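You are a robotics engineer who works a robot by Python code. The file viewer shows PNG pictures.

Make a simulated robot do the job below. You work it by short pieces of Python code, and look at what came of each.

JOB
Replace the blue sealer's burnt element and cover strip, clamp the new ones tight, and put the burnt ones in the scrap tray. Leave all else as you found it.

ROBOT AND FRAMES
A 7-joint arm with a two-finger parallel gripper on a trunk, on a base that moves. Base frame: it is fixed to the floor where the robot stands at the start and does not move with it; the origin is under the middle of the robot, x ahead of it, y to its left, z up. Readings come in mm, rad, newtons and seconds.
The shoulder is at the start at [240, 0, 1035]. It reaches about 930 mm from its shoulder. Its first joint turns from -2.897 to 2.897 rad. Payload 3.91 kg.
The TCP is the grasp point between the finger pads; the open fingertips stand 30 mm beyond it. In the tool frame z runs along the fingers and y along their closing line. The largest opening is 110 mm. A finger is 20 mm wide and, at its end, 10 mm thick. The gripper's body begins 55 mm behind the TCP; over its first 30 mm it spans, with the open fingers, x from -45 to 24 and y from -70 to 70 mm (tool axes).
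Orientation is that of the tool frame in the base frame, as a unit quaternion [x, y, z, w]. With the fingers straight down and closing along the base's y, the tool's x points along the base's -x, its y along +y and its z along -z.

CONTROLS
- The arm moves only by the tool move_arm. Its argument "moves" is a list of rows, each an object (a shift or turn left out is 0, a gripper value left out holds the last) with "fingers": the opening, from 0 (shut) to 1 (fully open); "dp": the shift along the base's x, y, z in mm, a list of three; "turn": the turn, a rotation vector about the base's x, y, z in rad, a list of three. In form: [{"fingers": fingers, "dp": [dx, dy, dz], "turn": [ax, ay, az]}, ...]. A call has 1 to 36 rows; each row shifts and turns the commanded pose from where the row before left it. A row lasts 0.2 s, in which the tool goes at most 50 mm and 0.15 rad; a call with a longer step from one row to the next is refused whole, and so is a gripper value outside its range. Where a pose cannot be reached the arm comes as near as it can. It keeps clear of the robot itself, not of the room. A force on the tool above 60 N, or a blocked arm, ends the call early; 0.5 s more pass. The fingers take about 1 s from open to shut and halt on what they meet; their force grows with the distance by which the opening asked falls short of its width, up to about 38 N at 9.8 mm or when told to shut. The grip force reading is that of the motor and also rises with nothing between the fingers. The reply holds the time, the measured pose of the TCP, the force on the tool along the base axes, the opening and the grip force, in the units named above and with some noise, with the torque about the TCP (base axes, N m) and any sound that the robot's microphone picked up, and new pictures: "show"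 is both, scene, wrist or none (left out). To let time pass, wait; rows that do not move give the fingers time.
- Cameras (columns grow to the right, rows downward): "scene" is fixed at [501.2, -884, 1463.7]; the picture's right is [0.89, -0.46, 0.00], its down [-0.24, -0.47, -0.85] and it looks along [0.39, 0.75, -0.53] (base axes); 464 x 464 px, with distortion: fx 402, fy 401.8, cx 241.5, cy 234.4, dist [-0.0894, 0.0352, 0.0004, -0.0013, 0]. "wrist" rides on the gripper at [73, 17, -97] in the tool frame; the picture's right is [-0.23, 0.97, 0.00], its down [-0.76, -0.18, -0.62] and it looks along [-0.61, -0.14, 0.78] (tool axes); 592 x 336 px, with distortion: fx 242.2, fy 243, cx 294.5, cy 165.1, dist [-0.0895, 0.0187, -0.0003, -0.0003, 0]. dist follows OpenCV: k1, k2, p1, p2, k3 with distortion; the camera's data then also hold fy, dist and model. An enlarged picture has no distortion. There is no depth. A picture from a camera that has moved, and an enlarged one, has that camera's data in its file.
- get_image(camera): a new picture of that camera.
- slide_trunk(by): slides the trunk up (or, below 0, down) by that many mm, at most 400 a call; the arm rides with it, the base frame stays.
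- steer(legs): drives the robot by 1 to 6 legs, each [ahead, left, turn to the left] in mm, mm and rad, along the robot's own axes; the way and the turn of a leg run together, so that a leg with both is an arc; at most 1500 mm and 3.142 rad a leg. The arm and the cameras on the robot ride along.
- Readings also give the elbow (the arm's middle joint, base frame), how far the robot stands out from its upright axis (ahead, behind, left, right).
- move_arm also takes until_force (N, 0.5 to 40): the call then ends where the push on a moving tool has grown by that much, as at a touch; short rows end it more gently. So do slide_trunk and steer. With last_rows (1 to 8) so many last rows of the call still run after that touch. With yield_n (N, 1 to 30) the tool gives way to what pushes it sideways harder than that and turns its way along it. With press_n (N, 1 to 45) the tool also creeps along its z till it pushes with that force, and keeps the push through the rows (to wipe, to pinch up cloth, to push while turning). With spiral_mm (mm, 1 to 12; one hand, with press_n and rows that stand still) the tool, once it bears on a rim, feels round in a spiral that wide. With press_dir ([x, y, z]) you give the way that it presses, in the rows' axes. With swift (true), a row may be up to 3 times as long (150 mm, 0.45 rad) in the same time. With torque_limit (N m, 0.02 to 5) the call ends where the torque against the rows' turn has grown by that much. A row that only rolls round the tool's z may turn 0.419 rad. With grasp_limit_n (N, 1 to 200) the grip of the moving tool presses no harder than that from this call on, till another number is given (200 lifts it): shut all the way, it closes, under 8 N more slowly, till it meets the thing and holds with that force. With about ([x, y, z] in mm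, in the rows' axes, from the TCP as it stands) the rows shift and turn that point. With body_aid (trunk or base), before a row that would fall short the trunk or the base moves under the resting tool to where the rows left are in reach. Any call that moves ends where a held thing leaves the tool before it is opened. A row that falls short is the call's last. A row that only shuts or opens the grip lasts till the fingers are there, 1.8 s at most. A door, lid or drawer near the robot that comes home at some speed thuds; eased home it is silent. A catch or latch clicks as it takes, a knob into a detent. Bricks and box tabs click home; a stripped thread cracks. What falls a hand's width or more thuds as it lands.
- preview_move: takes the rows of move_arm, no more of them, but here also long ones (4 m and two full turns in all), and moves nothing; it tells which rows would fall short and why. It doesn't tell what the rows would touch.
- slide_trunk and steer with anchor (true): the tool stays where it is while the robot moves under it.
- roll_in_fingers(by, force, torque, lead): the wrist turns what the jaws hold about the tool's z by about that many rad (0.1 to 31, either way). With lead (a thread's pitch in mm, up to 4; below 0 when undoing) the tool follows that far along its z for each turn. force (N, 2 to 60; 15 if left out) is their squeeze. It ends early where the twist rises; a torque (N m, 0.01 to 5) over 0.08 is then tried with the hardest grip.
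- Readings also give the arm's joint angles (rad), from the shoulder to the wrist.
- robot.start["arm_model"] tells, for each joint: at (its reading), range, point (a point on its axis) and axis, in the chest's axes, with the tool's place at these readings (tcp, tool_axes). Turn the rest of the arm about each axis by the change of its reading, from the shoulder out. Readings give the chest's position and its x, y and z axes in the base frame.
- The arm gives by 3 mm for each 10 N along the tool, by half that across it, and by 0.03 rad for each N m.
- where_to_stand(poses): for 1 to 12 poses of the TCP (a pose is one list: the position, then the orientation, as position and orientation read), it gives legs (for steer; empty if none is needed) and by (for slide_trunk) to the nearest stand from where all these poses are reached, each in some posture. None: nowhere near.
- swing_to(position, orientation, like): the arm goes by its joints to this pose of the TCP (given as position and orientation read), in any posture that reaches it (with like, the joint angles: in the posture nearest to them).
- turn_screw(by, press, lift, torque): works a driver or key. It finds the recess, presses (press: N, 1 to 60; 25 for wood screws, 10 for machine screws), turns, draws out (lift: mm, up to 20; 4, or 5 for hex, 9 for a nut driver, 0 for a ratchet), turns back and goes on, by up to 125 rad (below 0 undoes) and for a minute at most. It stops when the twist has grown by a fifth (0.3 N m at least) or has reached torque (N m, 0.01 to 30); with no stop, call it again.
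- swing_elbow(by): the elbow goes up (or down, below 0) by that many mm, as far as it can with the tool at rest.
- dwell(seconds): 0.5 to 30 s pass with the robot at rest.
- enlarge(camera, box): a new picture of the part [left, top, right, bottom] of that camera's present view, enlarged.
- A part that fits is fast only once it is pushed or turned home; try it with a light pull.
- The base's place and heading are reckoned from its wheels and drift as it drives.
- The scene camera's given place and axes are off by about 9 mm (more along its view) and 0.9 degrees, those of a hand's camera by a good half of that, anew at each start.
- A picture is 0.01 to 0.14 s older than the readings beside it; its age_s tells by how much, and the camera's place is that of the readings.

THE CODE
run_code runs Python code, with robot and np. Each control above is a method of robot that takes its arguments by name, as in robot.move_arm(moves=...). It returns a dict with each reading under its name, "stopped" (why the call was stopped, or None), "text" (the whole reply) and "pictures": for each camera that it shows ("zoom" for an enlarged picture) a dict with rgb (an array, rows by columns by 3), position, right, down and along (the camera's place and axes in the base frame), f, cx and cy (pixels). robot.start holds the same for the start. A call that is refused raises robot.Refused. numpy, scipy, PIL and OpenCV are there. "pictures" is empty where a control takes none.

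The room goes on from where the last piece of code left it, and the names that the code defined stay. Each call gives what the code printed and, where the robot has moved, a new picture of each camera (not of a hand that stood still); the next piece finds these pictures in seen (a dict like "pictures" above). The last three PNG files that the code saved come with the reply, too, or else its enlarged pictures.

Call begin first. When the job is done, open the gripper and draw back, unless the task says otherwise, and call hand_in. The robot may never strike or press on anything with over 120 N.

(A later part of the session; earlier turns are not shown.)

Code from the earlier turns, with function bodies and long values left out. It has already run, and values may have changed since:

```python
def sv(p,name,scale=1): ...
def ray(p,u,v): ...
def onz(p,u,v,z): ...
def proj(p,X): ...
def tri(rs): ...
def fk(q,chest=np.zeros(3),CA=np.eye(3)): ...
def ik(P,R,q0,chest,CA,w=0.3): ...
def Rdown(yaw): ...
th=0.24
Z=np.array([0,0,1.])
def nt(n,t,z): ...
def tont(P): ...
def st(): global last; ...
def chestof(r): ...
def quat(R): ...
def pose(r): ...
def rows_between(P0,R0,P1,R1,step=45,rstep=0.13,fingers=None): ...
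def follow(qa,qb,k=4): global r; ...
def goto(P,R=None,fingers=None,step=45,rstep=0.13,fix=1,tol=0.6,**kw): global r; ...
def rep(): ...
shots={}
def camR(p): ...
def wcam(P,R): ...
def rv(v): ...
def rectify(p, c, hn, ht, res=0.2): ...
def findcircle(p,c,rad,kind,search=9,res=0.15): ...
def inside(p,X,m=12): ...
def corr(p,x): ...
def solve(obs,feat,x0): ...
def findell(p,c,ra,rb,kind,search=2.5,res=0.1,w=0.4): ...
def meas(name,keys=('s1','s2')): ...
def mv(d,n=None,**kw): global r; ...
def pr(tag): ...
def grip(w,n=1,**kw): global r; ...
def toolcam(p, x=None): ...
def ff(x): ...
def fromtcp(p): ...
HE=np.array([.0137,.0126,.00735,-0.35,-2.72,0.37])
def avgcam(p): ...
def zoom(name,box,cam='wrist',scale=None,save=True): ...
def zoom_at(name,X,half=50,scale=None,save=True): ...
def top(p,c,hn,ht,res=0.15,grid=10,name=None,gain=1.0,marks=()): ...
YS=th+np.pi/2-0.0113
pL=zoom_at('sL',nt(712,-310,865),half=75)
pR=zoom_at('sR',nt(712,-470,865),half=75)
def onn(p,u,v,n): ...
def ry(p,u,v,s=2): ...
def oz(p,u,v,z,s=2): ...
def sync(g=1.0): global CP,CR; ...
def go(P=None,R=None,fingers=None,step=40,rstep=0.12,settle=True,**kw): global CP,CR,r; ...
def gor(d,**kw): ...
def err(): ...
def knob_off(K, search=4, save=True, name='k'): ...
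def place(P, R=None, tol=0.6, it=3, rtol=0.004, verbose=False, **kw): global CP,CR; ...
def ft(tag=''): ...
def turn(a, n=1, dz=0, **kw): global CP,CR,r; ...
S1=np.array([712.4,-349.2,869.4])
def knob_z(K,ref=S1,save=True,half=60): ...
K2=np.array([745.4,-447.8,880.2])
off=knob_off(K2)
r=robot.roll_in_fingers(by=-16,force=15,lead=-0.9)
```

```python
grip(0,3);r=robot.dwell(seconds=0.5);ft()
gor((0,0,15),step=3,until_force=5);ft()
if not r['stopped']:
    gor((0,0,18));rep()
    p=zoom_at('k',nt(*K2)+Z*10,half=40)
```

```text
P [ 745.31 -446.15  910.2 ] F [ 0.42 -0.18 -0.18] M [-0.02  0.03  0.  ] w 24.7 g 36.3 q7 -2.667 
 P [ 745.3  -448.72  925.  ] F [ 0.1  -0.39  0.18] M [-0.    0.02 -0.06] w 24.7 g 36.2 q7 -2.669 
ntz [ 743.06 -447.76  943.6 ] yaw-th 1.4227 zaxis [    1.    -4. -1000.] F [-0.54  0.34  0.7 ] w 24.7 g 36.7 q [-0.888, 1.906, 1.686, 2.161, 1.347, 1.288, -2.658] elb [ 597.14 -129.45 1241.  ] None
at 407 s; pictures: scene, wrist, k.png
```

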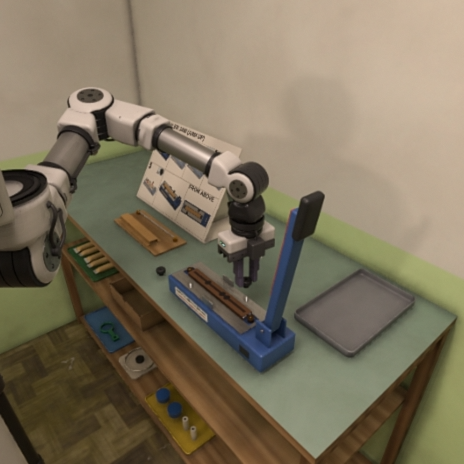

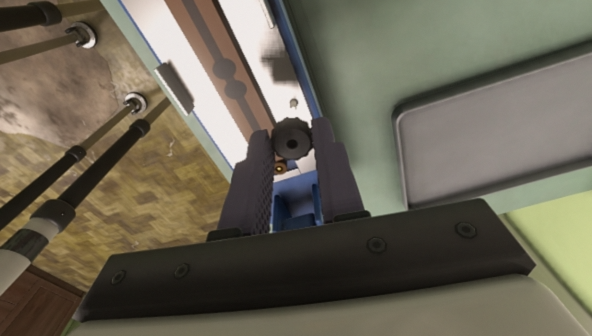

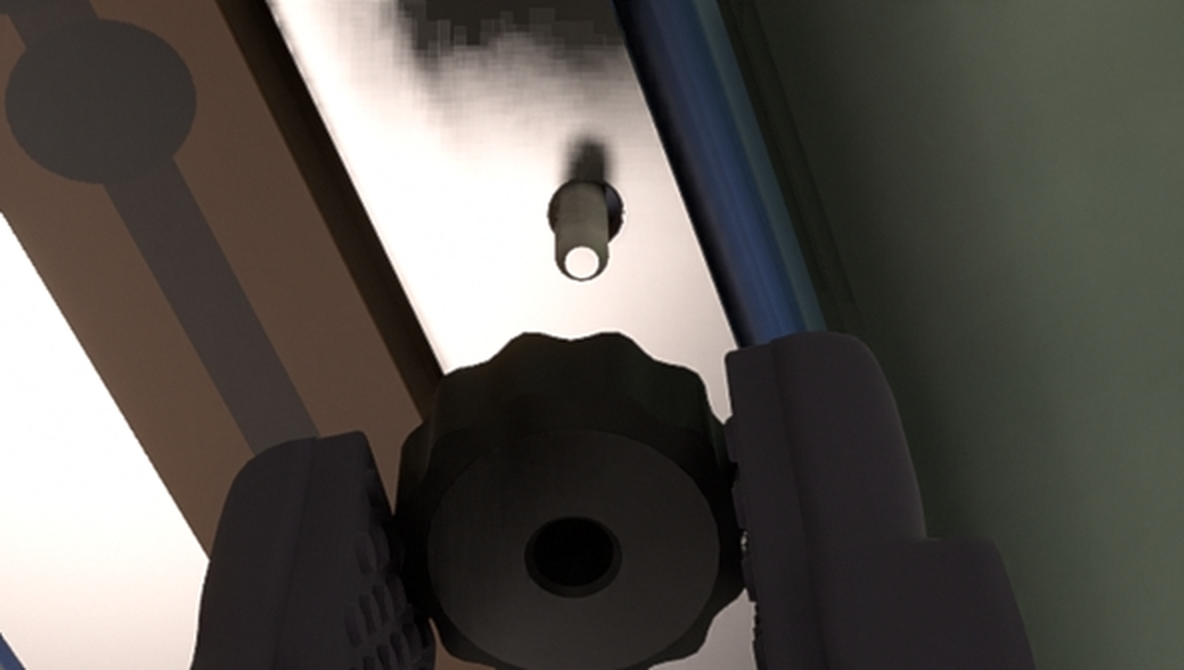

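```python
go(nt(765,-170,945),Rdown(th+np.pi/2));place(nt(765,-170,852),it=1);rep()
gor((0,0,-16),step=1.5,until_force=2.5);r=robot.dwell(seconds=0.5);ft()
if r['position'][2]<845:
    grip(45,3);r=robot.dwell(seconds=0.5);ft()
    gor((0,0,30),step=10);p=zoom_at('k0',nt(765,-170,820),half=40)
    gor((0,0,80))
    go(nt(712,-387,950),Rdown(YS),fingers=1.0);rep()
    f0=zoom_at('f0',nt(712,-387,868),half=75)
```

```text
ntz [ 765.14 -170.77  850.9 ] yaw-th 1.5718 zaxis [    0.     0. -1000.] F [0.97 0.17 0.3 ] w 24.7 g 36.3 q [-1.379, 1.744, 1.876, 1.939, 1.513, 1.225, -2.108] elb [ 456.8   -25.21 1175.  ] None
STOP stopped in row 7: the force on the tool changed by as much as was asked; the commanded pose now lies on the row's line, as far along as the tool got 
 P [ 766.52 -170.18  843.2 ] F [-0.18 -0.21 -0.03] M [-0.03 -0.02  0.07] w 24.7 g 36.2 q7 -2.115 
 P [ 766.52 -170.18  843.2 ] F [ 0.22  0.43 -0.28] M [ 0.05 -0.    0.  ] w 44.7 g 0.0 q7 -2.115 
ntz [ 711.69 -386.65  950.2 ] yaw-th 1.5562 zaxis [   -4.    -1. -1000.] F [-0.02 -0.1  -0.2 ] w 110.3 g 0.1 q [-1.108, 1.888, 1.625, 2.285, 1.358, 1.326, -2.709] elb [ 541.5   -78.77 1234.4 ] None
at 421 s; pictures: scene, wrist, k0.png, f0.png
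```

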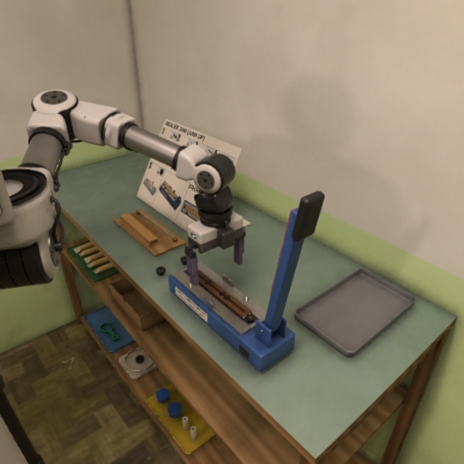

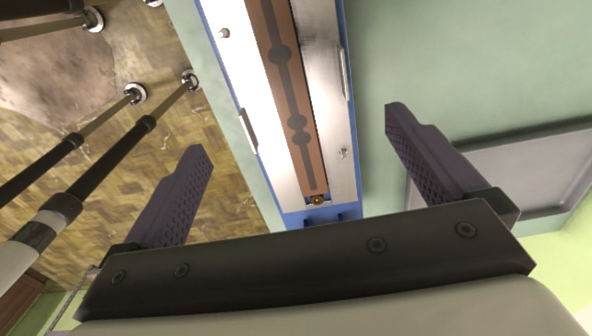

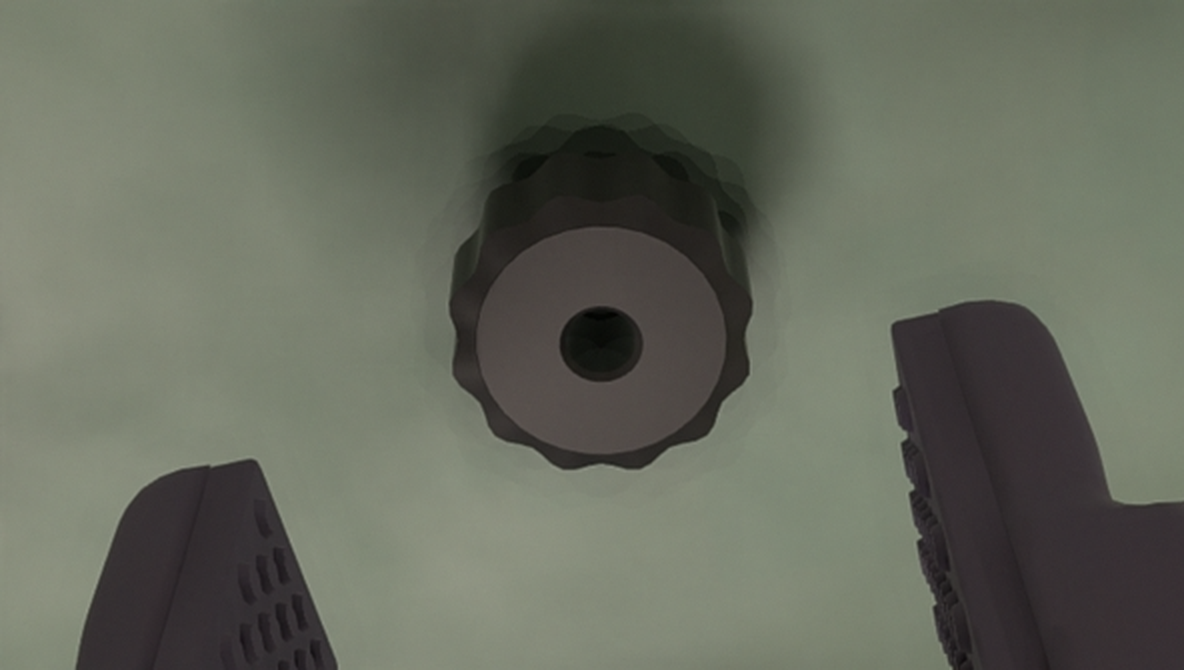

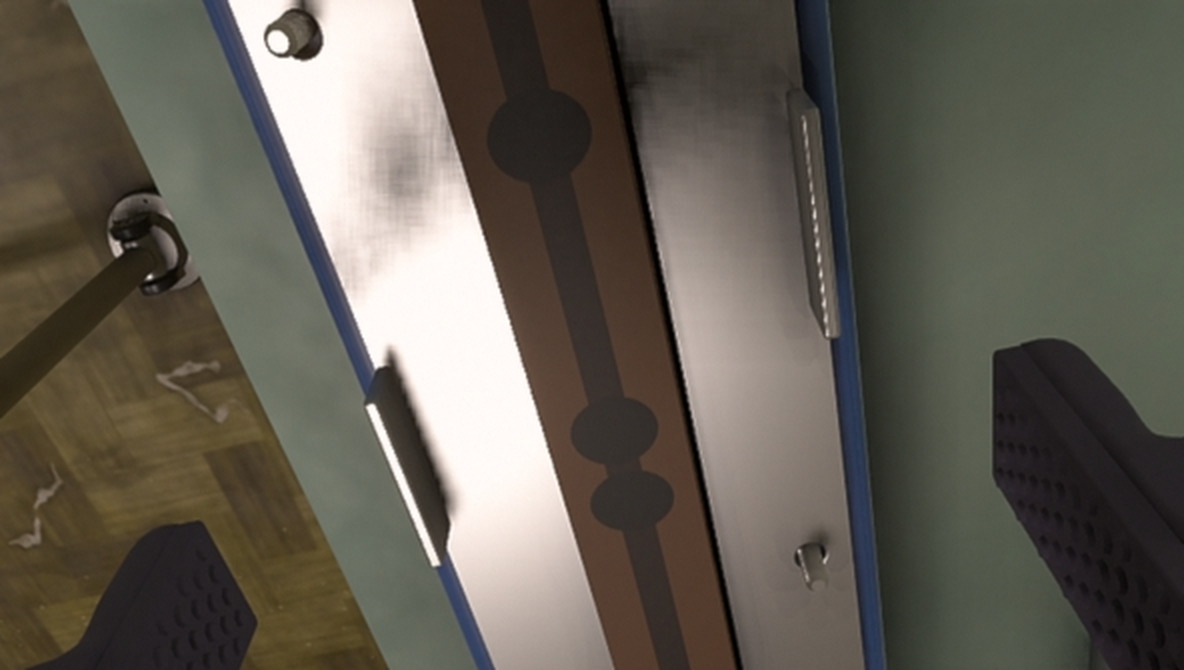

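```python
d4=corr(shots['d4'],HE);d6=corr(shots['d6'],HE);c2=corr(shots['c2'],HE);c3=corr(shots['c3'],HE);c4=corr(shots['c4'],HE)
a0c=corr(shots['a0'],HE);a1c=corr(shots['a1'],HE)
def T3(nm,*o):
    X,e=tri([ry(p,u,v) for p,u,v in o]);print(nm,tont(X),np.round(e,2));return tont(X)
T3('near tab top, left end',(f0,368,404),(d4,436,386),(c2,771,526),(c3,842,358),(c4,755,88))
T3('near tab top, right end',(f0,436,565),(d4,497,512),(c2,951,490),(c3,984,171))
T3('far tab top, left end',(f0,811,107),(d4,848,124),(c2,534,122),(c3,366,248),(c4,339,388))
T3('far tab top, right end',(f0,833,336),(d4,857,315),(c2,752,67),(c3,467,38),(c4,255,166))
T3('frame corner nl',(pL,292,118),(a1c,447,174),(c2,218,608),(a0c,397,31))
T3('frame corner fl',(a1c,762,106),(c2,27,222),(c3,188,609))
T3('slot corner nl',(pL,457,121),(a1c,555,180),(a0c,496,35))
T3('eyeL top',(pL,548,168),(c2,205,429),(c3,388,648),(a1c,614,211))
T3('eyeR top',(pR,618,478),(d4,722,649),(a0c,656,584))
T3('strip corner',(pL,497,252),(c2,279,484),(c3,457,644),(c4,688,627))
T3('strip corner',(pL,636,216),(c2,228,358),(c3,355,594),(c4,570,648))
print(oz(f0,279,41,871),oz(f0,815,580,871),oz(f0,298,34,859.5),oz(f0,812,557,859.5))
```

```text
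near tab top, left end [ 670.85 -383.66  876.21] [0.11 0.89 0.87 0.67 0.87]
near tab top, right end [ 670.14 -420.69  875.23] [0.38 0.43 0.54 0.53]
far tab top, left end [ 753.79 -354.72  875.06] [0.66 0.41 1.3  0.86 0.58]
far tab top, right end [ 753.38 -391.54  875.71] [0.24 0.31 0.55 0.81 0.39]
frame corner nl [ 670.97 -256.45  859.31] [0.21 0.21 0.69 0.58]
frame corner fl [ 756.28 -257.53  859.61] [0.68 1.28 1.5 ]
slot corner nl [ 699.68 -263.86  861.41] [0.15 0.26 0.29]
eyeL top [ 713.16 -274.77  865.  ] [0.39 0.83 1.05 0.37]
eyeR top [ 710.73 -499.28  867.52] [0.4  0.45 0.7 ]
strip corner [ 700.37 -285.82  868.46] [0.42 0.9  0.49 0.52]
strip corner [ 726.6  -286.2   868.02] [0.62 1.31 1.73 1.17]
[ 678.5 -327.   871. ] [ 744.83 -446.88  871.  ] [ 678.44 -327.8   859.5 ] [ 745.88 -449.3   859.5 ]
at 421 s; pictures: none, as the robot has not moved
```

```python
grip(104,2)
place(nt(712.1,-387.4,912),Rdown(YS),it=2);rep()
place(nt(712.1,-387.4,892.5),Rdown(YS),step=4,it=2,until_force=5);rep()
f1=zoom_at('f1',nt(712,-387,868),half=75)
grip(0,3);r=robot.dwell(seconds=0.5);ft('grip')
f2=zoom_at('f2',nt(712,-387,868),half=75)
```

```text
ntz [ 712.36 -388.98  911.2 ] yaw-th 1.5662 zaxis [    3.    10. -1000.] F [ 0.19  0.36 -1.  ] w 104.2 g 0.0 q [-1.075, 1.854, 1.728, 2.292, 1.461, 1.274, -2.758] elb [ 555.26  -80.6  1219.3 ] None
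ntz [ 712.18 -387.6   892.6 ] yaw-th 1.5562 zaxis [    4.    -5. -1000.] F [ 0.22  0.46 -0.4 ] w 104.2 g 0.2 q [-1.072, 1.826, 1.777, 2.292, 1.51, 1.244, -2.752] elb [ 552.88  -81.04 1207.9 ] None
grip P [ 711.74 -386.87  892.7 ] F [-0.07  0.05  0.18] M [-0.03 -0.02 -0.02] w 85.6 g 38.0 q7 -2.759
at 431 s; pictures: scene, wrist, f1.png, f2.png
```

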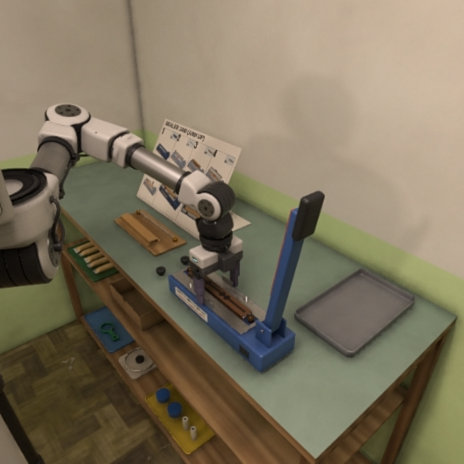

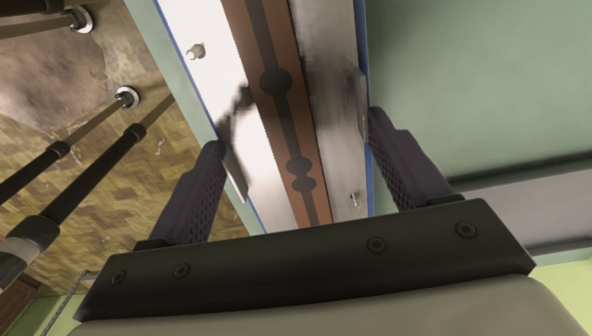

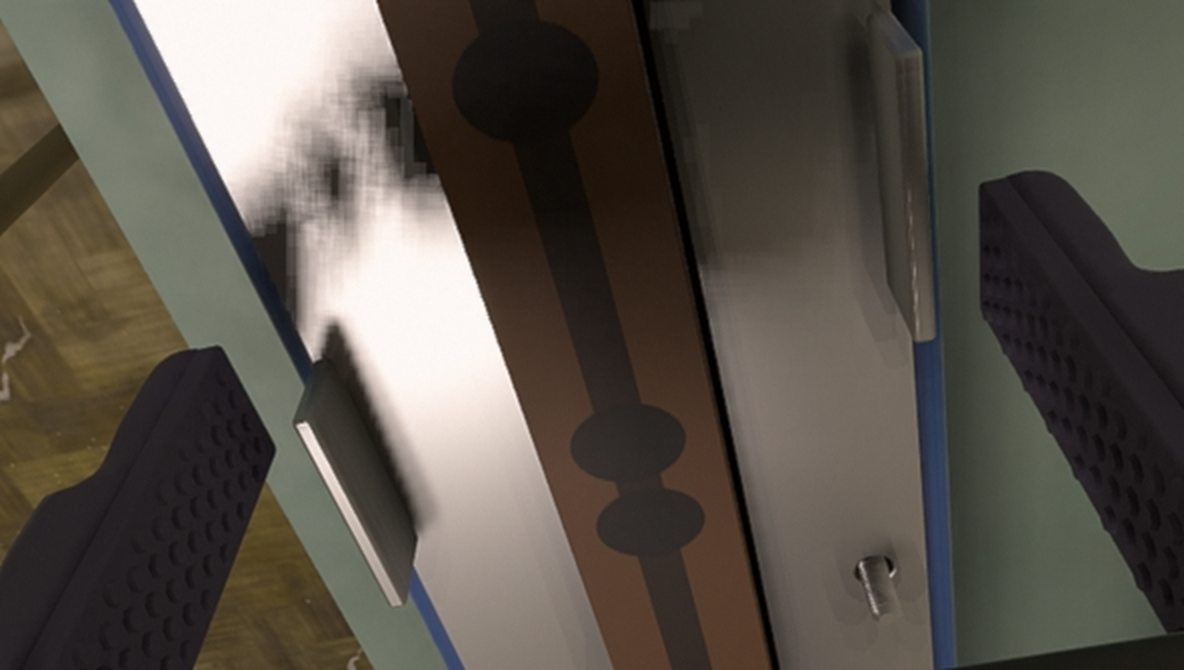

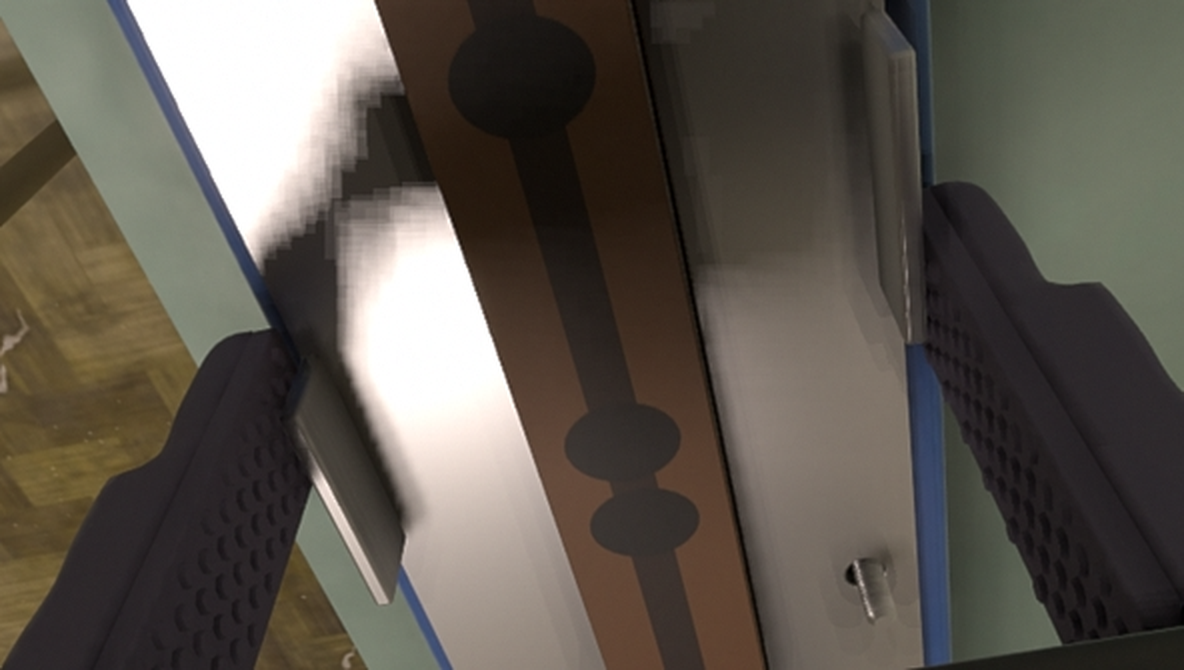

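```python
sync(0.3)
for i in range(4):
    ok=gor((0,0,4),step=2,until_force=8);ft(i)
    if not ok:break
if ok:
    gor((0,0,25),step=5,until_force=8);ft();rep()
zoom('sc',[160,235,280,355],cam='scene')
f3=zoom('f3',[100,0,480,215])
```

```text
0 P [ 711.65 -387.67  896.1 ] F [-0.01  0.16 -3.53] M [-0.03  0.01 -0.01] w 85.6 g 37.9 q7 -2.756 
1 P [ 711.26 -387.58  902.6 ] F [-0.14  0.12 -3.7 ] M [ 0.   -0.03  0.  ] w 85.6 g 38.0 q7 -2.751 
2 P [ 710.92 -387.7   904.6 ] F [ 0.06 -0.48 -3.7 ] M [ 0.03 -0.05  0.01] w 85.6 g 37.9 q7 -2.751 
3 P [ 711.47 -387.11  909.2 ] F [ 0.18  0.01 -3.59] M [-0.02  0.01 -0.03] w 85.6 g 38.0 q7 -2.749 
 P [ 714.33 -385.96  932.8 ] F [-0.33  0.24 -3.56] M [ 0.01 -0.03  0.02] w 85.6 g 38.0 q7 -2.724 
ntz [ 714.33 -385.96  932.8 ] yaw-th 1.5634 zaxis [   -3.    -2. -1000.] F [ 0.63  0.46 -4.3 ] w 85.6 g 38.0 q [-1.098, 1.864, 1.672, 2.286, 1.405, 1.306, -2.724] elb [ 542.23  -80.39 1226.  ] None
at 439 s; pictures: scene, wrist, sc.png, f3.png
```

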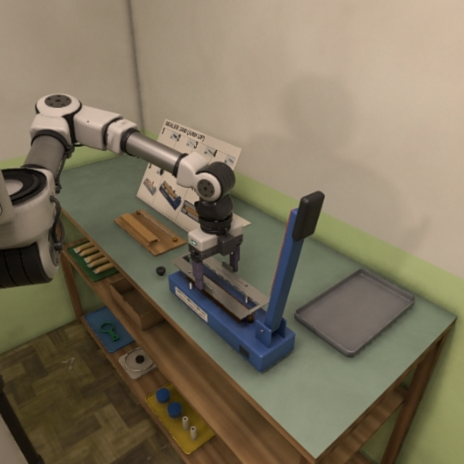

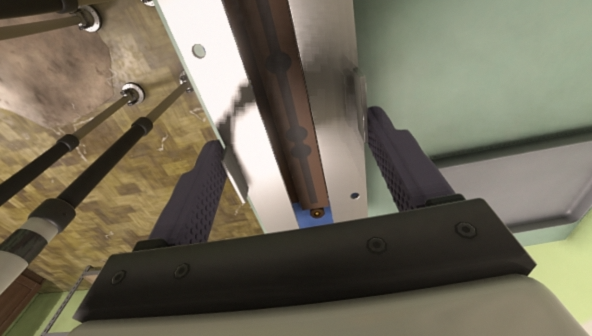

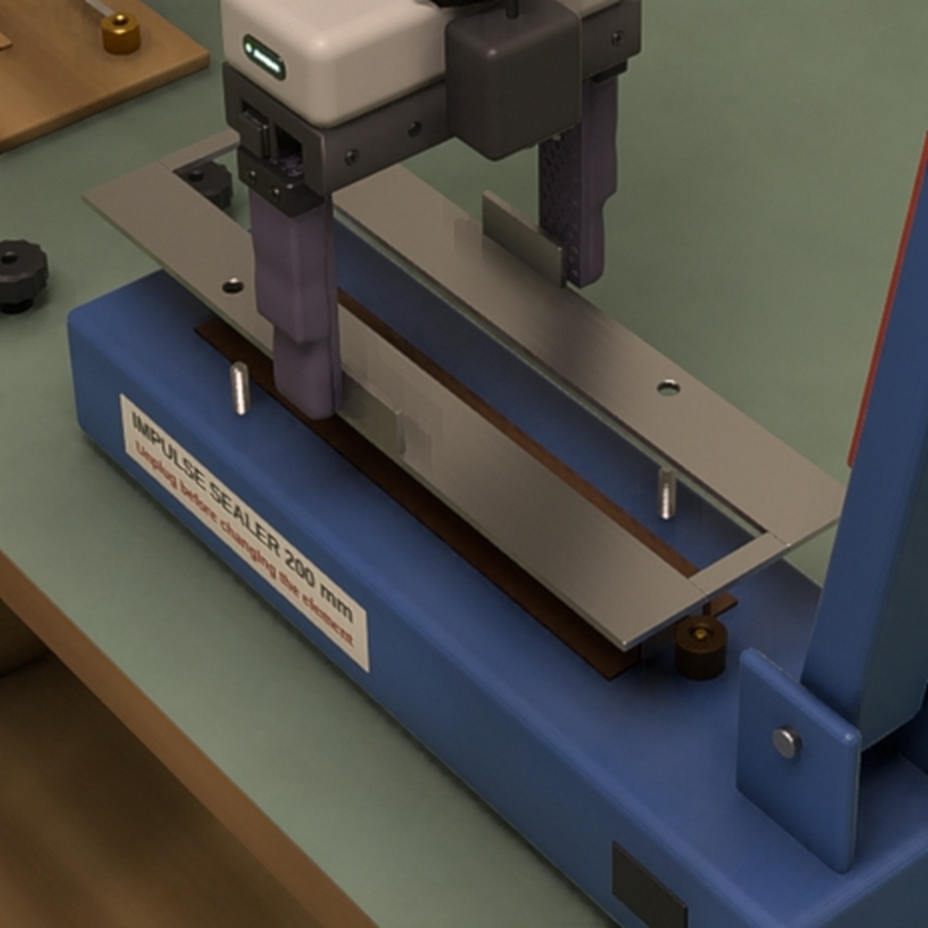

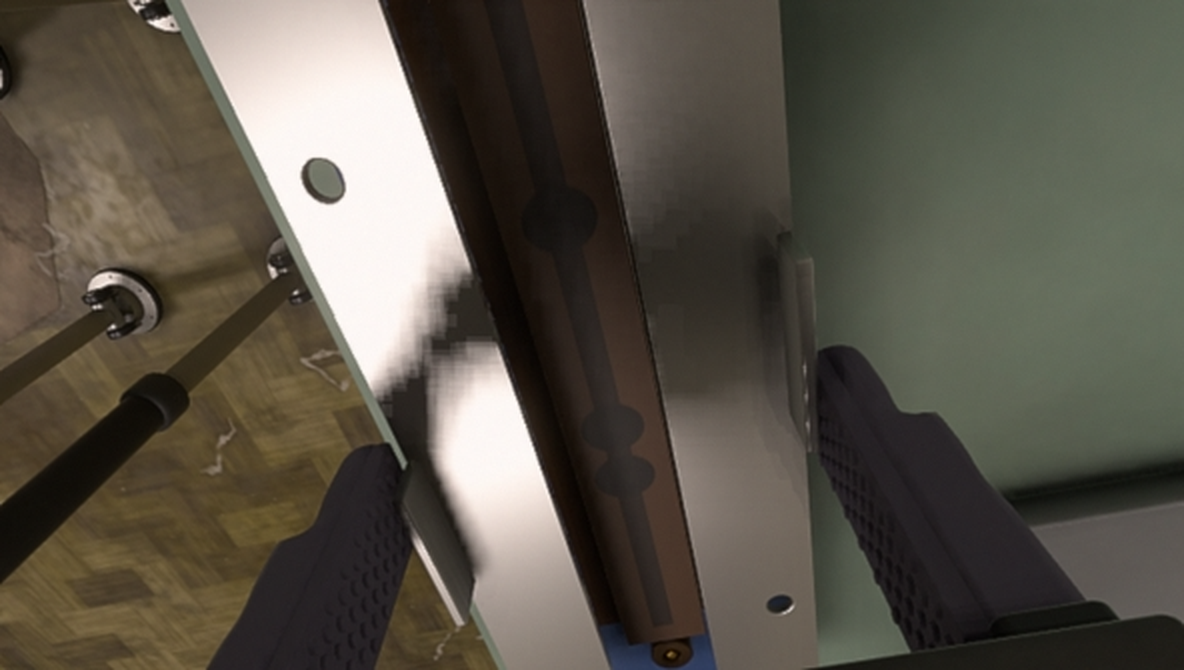

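```python
go(nt(865,-375,935),Rdown(YS),step=25);rep()
place(nt(865,-375,846),step=20,it=1);rep()
gor((0,0,-16),step=1.5,until_force=3);r=robot.dwell(seconds=0.5);ft()
zoom('sc',[190,200,330,340],cam='scene')
```

```text
ntz [ 863.07 -374.69  935.1 ] yaw-th 1.5634 zaxis [   -3.    -2. -1000.] F [-0.53 -0.08 -3.8 ] w 85.6 g 38.3 q [-0.866, 1.806, 1.731, 1.759, 1.361, 1.374, -2.429] elb [ 608.31 -126.73 1204.3 ] None
ntz [ 864.06 -374.01  846.3 ] yaw-th 1.559 zaxis [    0.     0. -1000.] F [ 0.88 -0.63 -3.  ] w 85.6 g 38.3 q [-0.836, 1.691, 1.857, 1.74, 1.497, 1.269, -2.447] elb [ 617.57 -130.95 1156.8 ] None
STOP stopped in row 9: the force on the tool changed by as much as was asked; the commanded pose now lies on the row's line, as far along as the tool got 
 P [ 866.56 -373.49  834.9 ] F [-0.17  0.36 -1.72] M [-0.    0.08 -0.04] w 85.6 g 38.0 q7 -2.443
at 447 s; pictures: scene, wrist, sc.png
```

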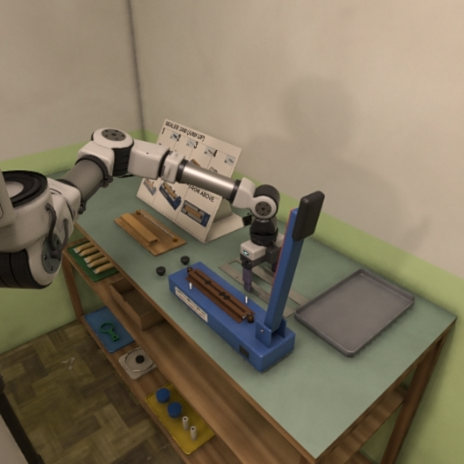

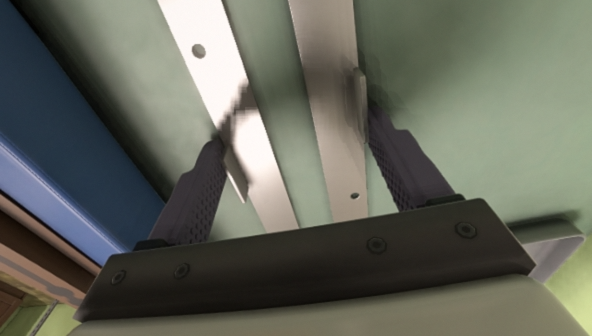

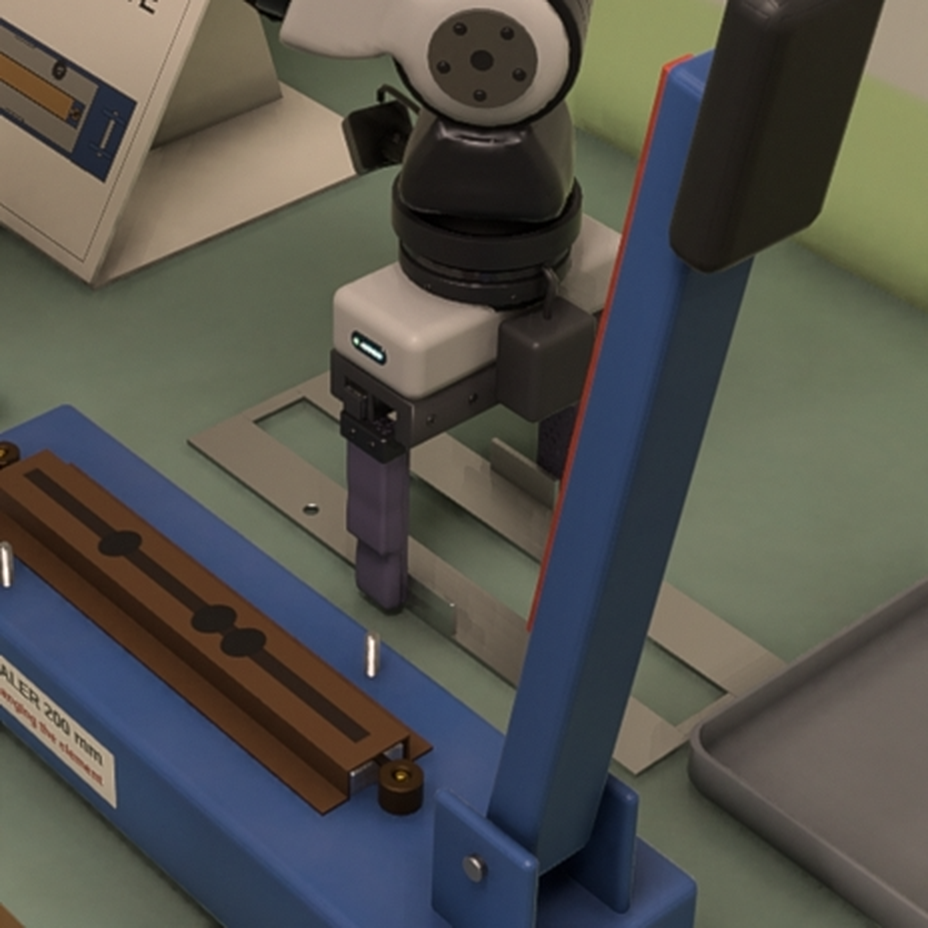

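```python
gor((0,0,-0.5));ft()
FRAME_PARK=pose(r)
grip(104,3);r=robot.dwell(seconds=0.5);ft()
gor((0,0,25),step=8);gor((0,0,90))
go(nt(930,-520,980),Rdown(th+np.pi/2));rep()
t0=zoom('t0',[60,0,592,250])
sv(top(t0,(945,-620,815),170,110,res=0.35,grid=20),'t.png')
```

```text
P [ 865.67 -375.02  834.  ] F [-0.17  0.05 -3.43] M [ 0.07  0.03 -0.03] w 85.6 g 37.4 q7 -2.449 
 P [ 865.64 -375.12  833.9 ] F [-0.34  0.05 -0.07] M [-0.01 -0.01 -0.02] w 103.7 g 0.1 q7 -2.447 
ntz [ 930.62 -520.22  977.7 ] yaw-th 1.5662 zaxis [    5.    -6. -1000.] F [ 0.19 -0.05 -0.5 ] w 103.7 g 0.1 q [-0.442, 1.824, 1.723, 1.377, 1.292, 1.468, -2.482] elb [ 685.32 -254.6  1206.8 ] None
at 455 s; pictures: scene, wrist, t0.png, t.png
```

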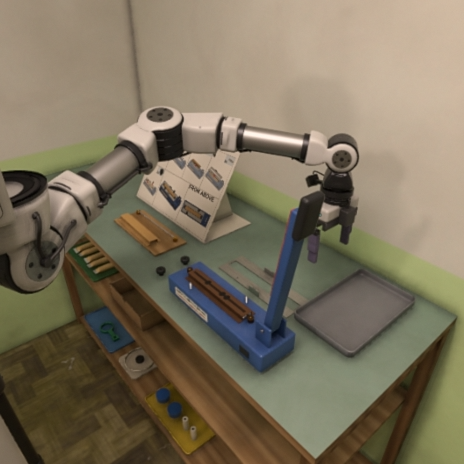

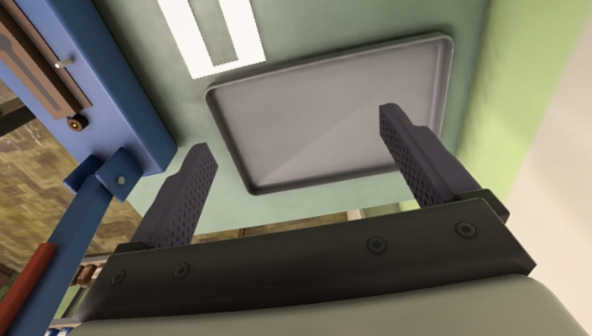

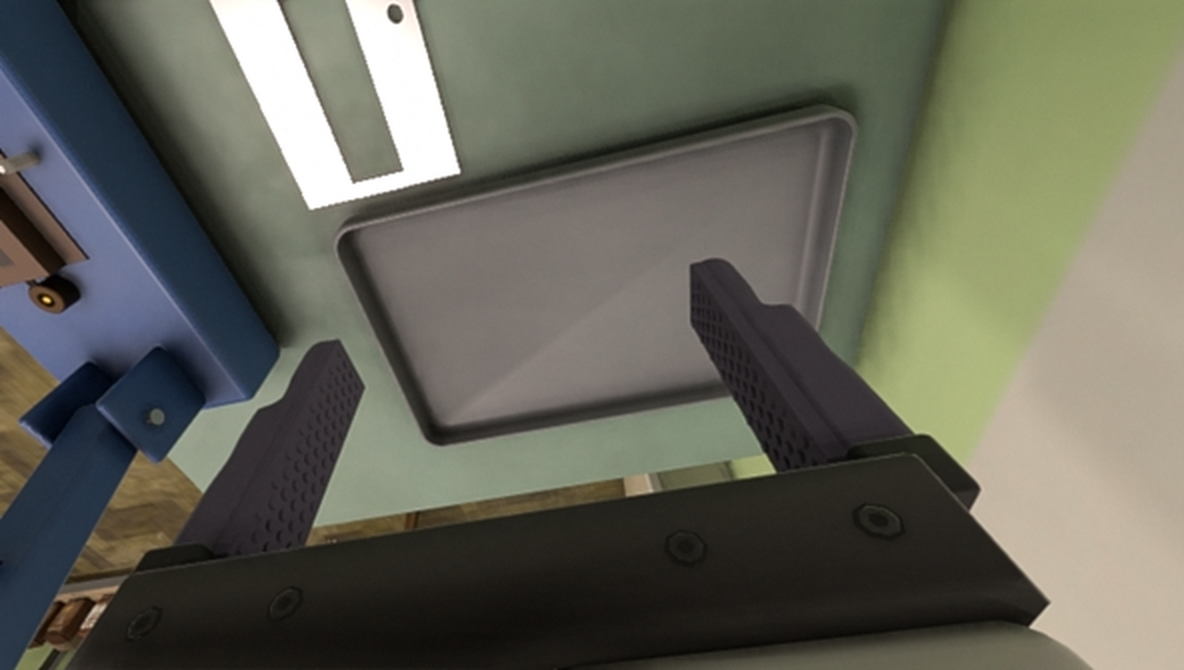

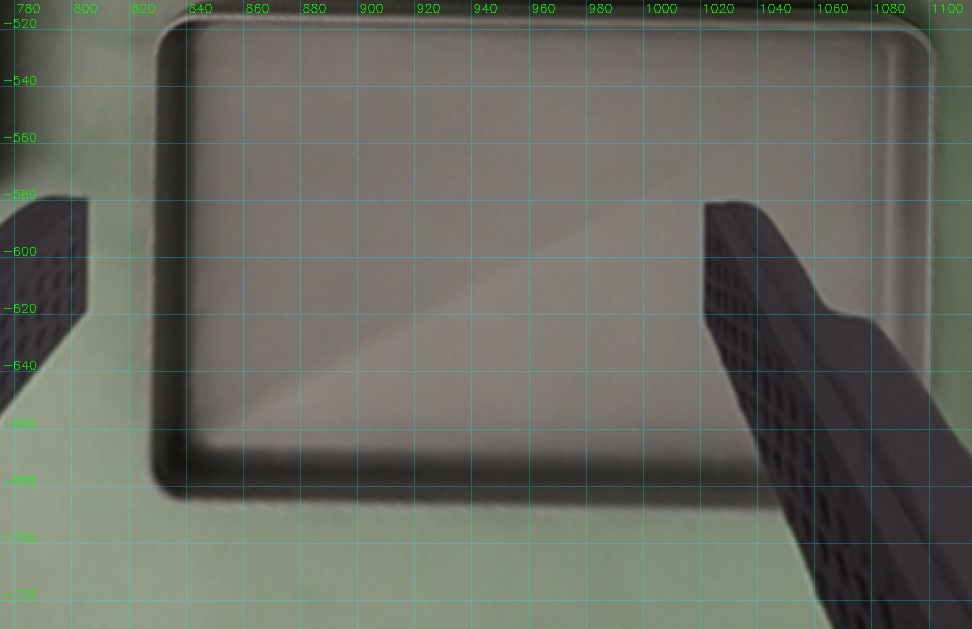

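```python
go(nt(860,-400,980),Rdown(YS),fingers=46/110,settle=False)
go(nt(712,-387,950),Rdown(YS));place(nt(712,-387,915),it=1);rep()
s0=zoom_at('s0',nt(712,-380,868),half=85)
for k in ('s1','s2','s3'):
    c={'s1':S1,'s2':np.array([711.8,-403,869.4]),'s3':np.array([711.6,-419,869.4])}[k]
    print(k,tont(findell(s0,c,8.4,7,'chroma',search=4)[0]))
```

```text
ntz [ 711.86 -386.8   914.3 ] yaw-th 1.5574 zaxis [    4.     1. -1000.] F [-0.51  0.02  0.2 ] w 45.8 g 0.0 q [-1.086, 1.868, 1.721, 2.297, 1.443, 1.264, -2.74] elb [ 544.72  -83.27 1223.3 ] None
s1 [ 713.4 -350.5  869.4]
s2 [ 712.6 -404.4  869.4]
s3 [ 712.5 -420.4  869.4]
at 461 s; pictures: scene, wrist, s0.png
```

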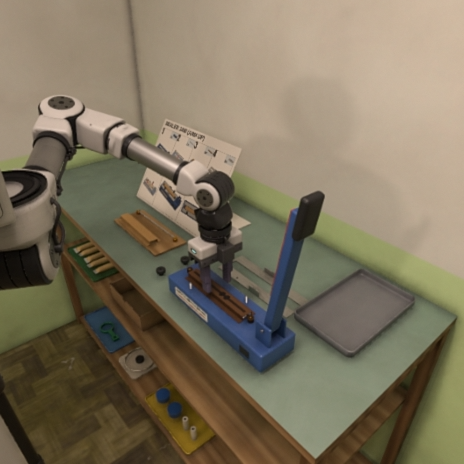

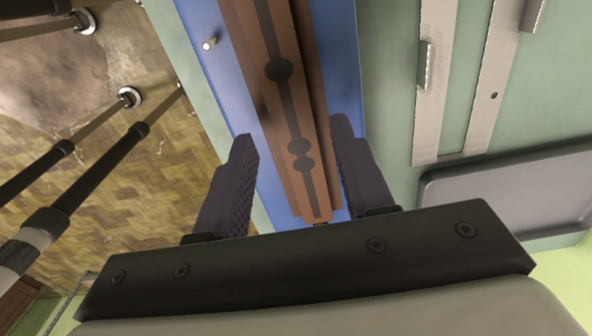

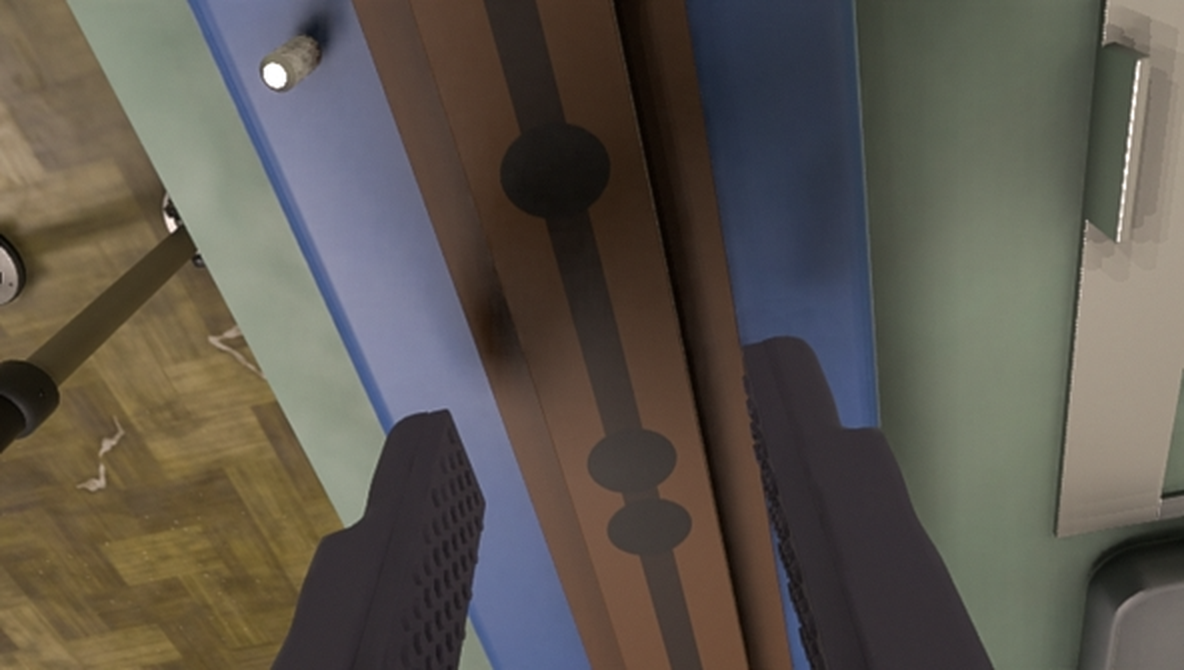

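```python
place(nt(712.4,-387.5,891),step=4,it=2,until_force=5);rep()
grip(0,3,grasp_limit_n=14);r=robot.dwell(seconds=0.6);ft('grip')
sync(0.3)
ok=gor((0,0,16),step=2,until_force=5);ft()
if ok:gor((0,0,30),step=6);ft()
zoom('sc',[160,235,280,355],cam='scene')
s1_=zoom('s1',[100,0,480,215])
```

```text
ntz [ 711.44 -385.97  891.9 ] yaw-th 1.559 zaxis [   -2.    -7. -1000.] F [0.53 0.49 0.  ] w 45.8 g 0.0 q [-1.068, 1.836, 1.78, 2.285, 1.496, 1.237, -2.745] elb [ 551.3   -84.16 1211.7 ] None
grip P [ 711.88 -385.46  891.9 ] F [ 0.24 -0.18 -0.13] M [ 0.02  0.03 -0.01] w 26.5 g 10.8 q7 -2.752 
 P [ 712.76 -387.33  909.  ] F [-0.28  0.06 -0.19] M [-0.02 -0.03  0.03] w 26.5 g 11.0 q7 -2.744 
 P [ 713.78 -386.55  938.1 ] F [ 0.1   0.23 -0.32] M [-0.    0.02  0.02] w 26.5 g 11.4 q7 -2.717
at 472 s; pictures: scene, wrist, sc.png, s1.png
```

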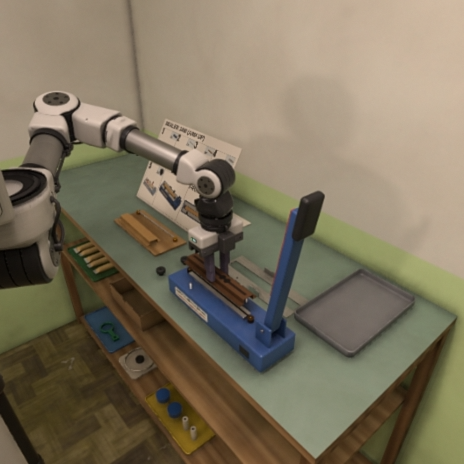

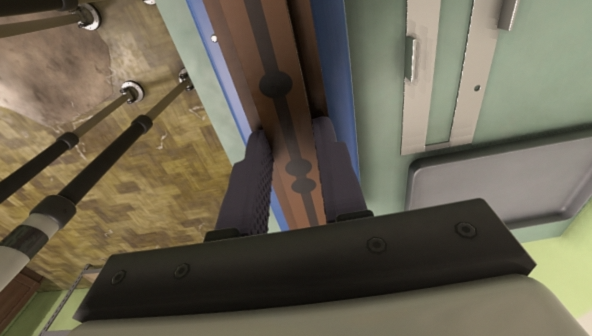

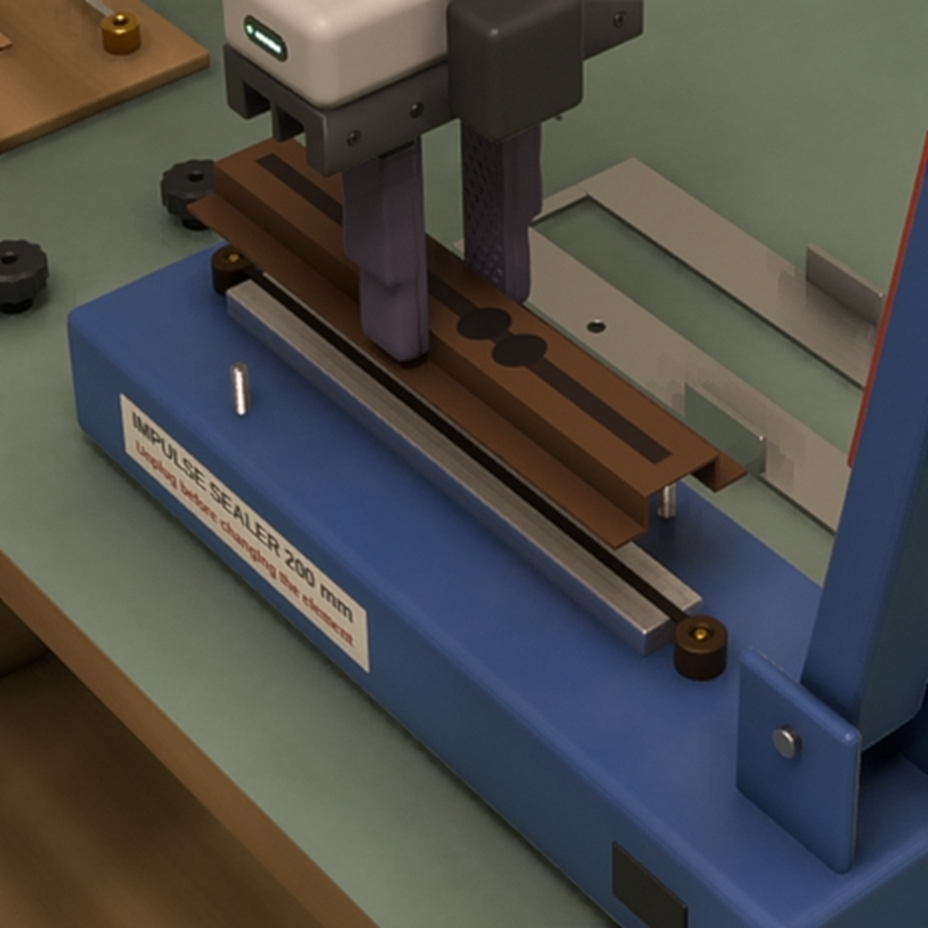

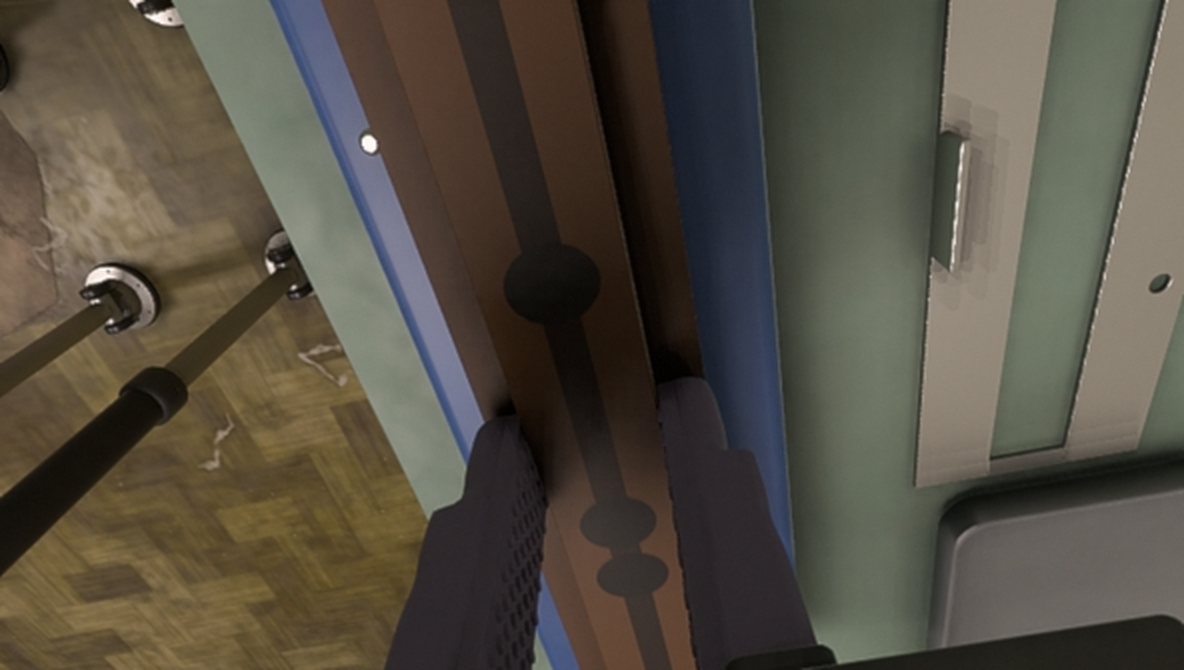

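```python
YT=th-0.018
go(nt(900,-390,945),step=30,settle=False)
go(nt(955,-440,945),Rdown(YT),step=30,settle=False)
go(nt(962,-562,930),step=30);rep()
place(nt(962,-562,862),step=20,it=1);rep()
zoom('sc',[280,220,430,370],cam='scene')
```

```text
ntz [ 965.92 -561.91  930.6 ] yaw-th -0.0136 zaxis [   -0.    -2. -1000.] F [ 0.05  0.61 -0.4 ] w 26.5 g 11.7 q [-0.272, 1.681, 1.703, 1.14, 1.414, 1.497, -0.852] elb [ 705.68 -309.41 1156.5 ] None
ntz [ 963.23 -561.97  860.8 ] yaw-th -0.0136 zaxis [    0.     0. -1000.] F [-0.51  0.02 -0.5 ] w 26.5 g 11.2 q [-0.269, 1.592, 1.763, 1.141, 1.471, 1.405, -0.86] elb [ 706.75 -310.91 1119.5 ] None
at 482 s; pictures: scene, wrist, sc.png
```

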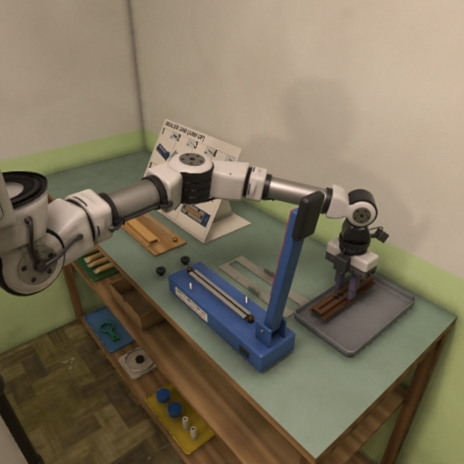

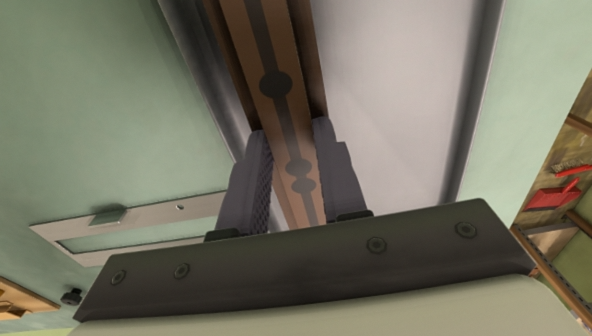

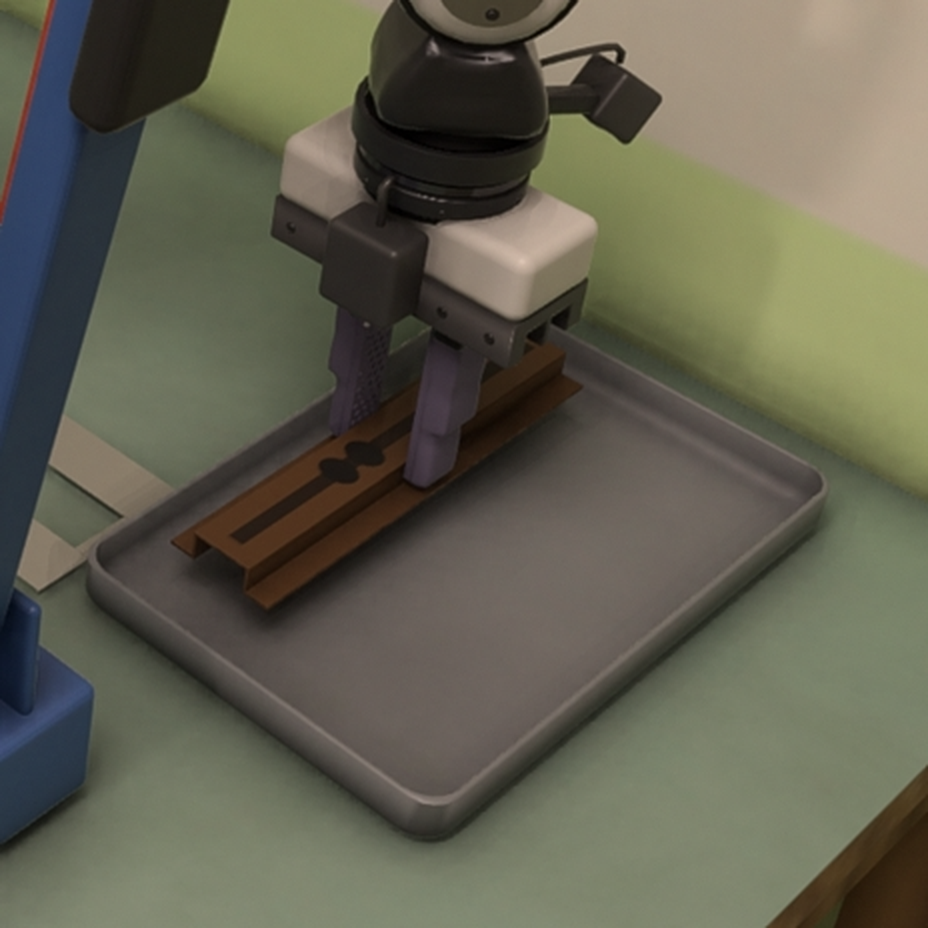

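```python
gor((0,0,-28),step=2,until_force=2.5);r=robot.dwell(seconds=0.5);ft()
if r['position'][2]<842:
    grip(44,3);r=robot.dwell(seconds=0.5);ft()
    gor((0,0,25),step=8);zoom('sc',[280,220,430,370],cam='scene')
    gor((0,0,85),settle=False)
    go(nt(860,-400,960),Rdown(th+0.8),settle=False)
    go(nt(712,-440,950),Rdown(YS),fingers=80/110);rep()
    e0=zoom_at('e0',nt(711,-480,865),half=50)
    go(nt(712,-290,940),Rdown(YS));rep()
    e1=zoom_at('e1',nt(712,-295,865),half=50)
```

```text
STOP stopped in row 13: the force on the tool changed by as much as was asked; the commanded pose now lies on the row's line, as far along as the tool got 
 P [ 961.5  -561.44  839.3 ] F [-0.57  0.19  0.63] M [0.02 0.04 0.02] w 26.5 g 11.9 q7 -0.862 
 P [ 961.62 -561.37  839.4 ] F [0.17 0.18 0.41] M [ 0.    0.01 -0.06] w 43.4 g 0.0 q7 -0.857 
ntz [ 712.67 -441.97  951.7 ] yaw-th 1.5534 zaxis [   -6.     1. -1000.] F [ 0.44 -0.31 -0.4 ] w 79.7 g 0.1 q [-0.942, 1.955, 1.651, 2.257, 1.311, 1.274, -2.824] elb [ 577.89 -120.21 1254.2 ] None
ntz [ 712.77 -291.79  939.4 ] yaw-th 1.5518 zaxis [   -6.     1. -1000.] F [ 0.34 -0.7   0.5 ] w 79.7 g 0.0 q [-1.347, 1.92, 1.667, 2.262, 1.351, 1.285, -2.431] elb [ 463.5  -46.2 1242.2] None
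at 496 s; pictures: scene, wrist, sc.png, e0.png, e1.png
```

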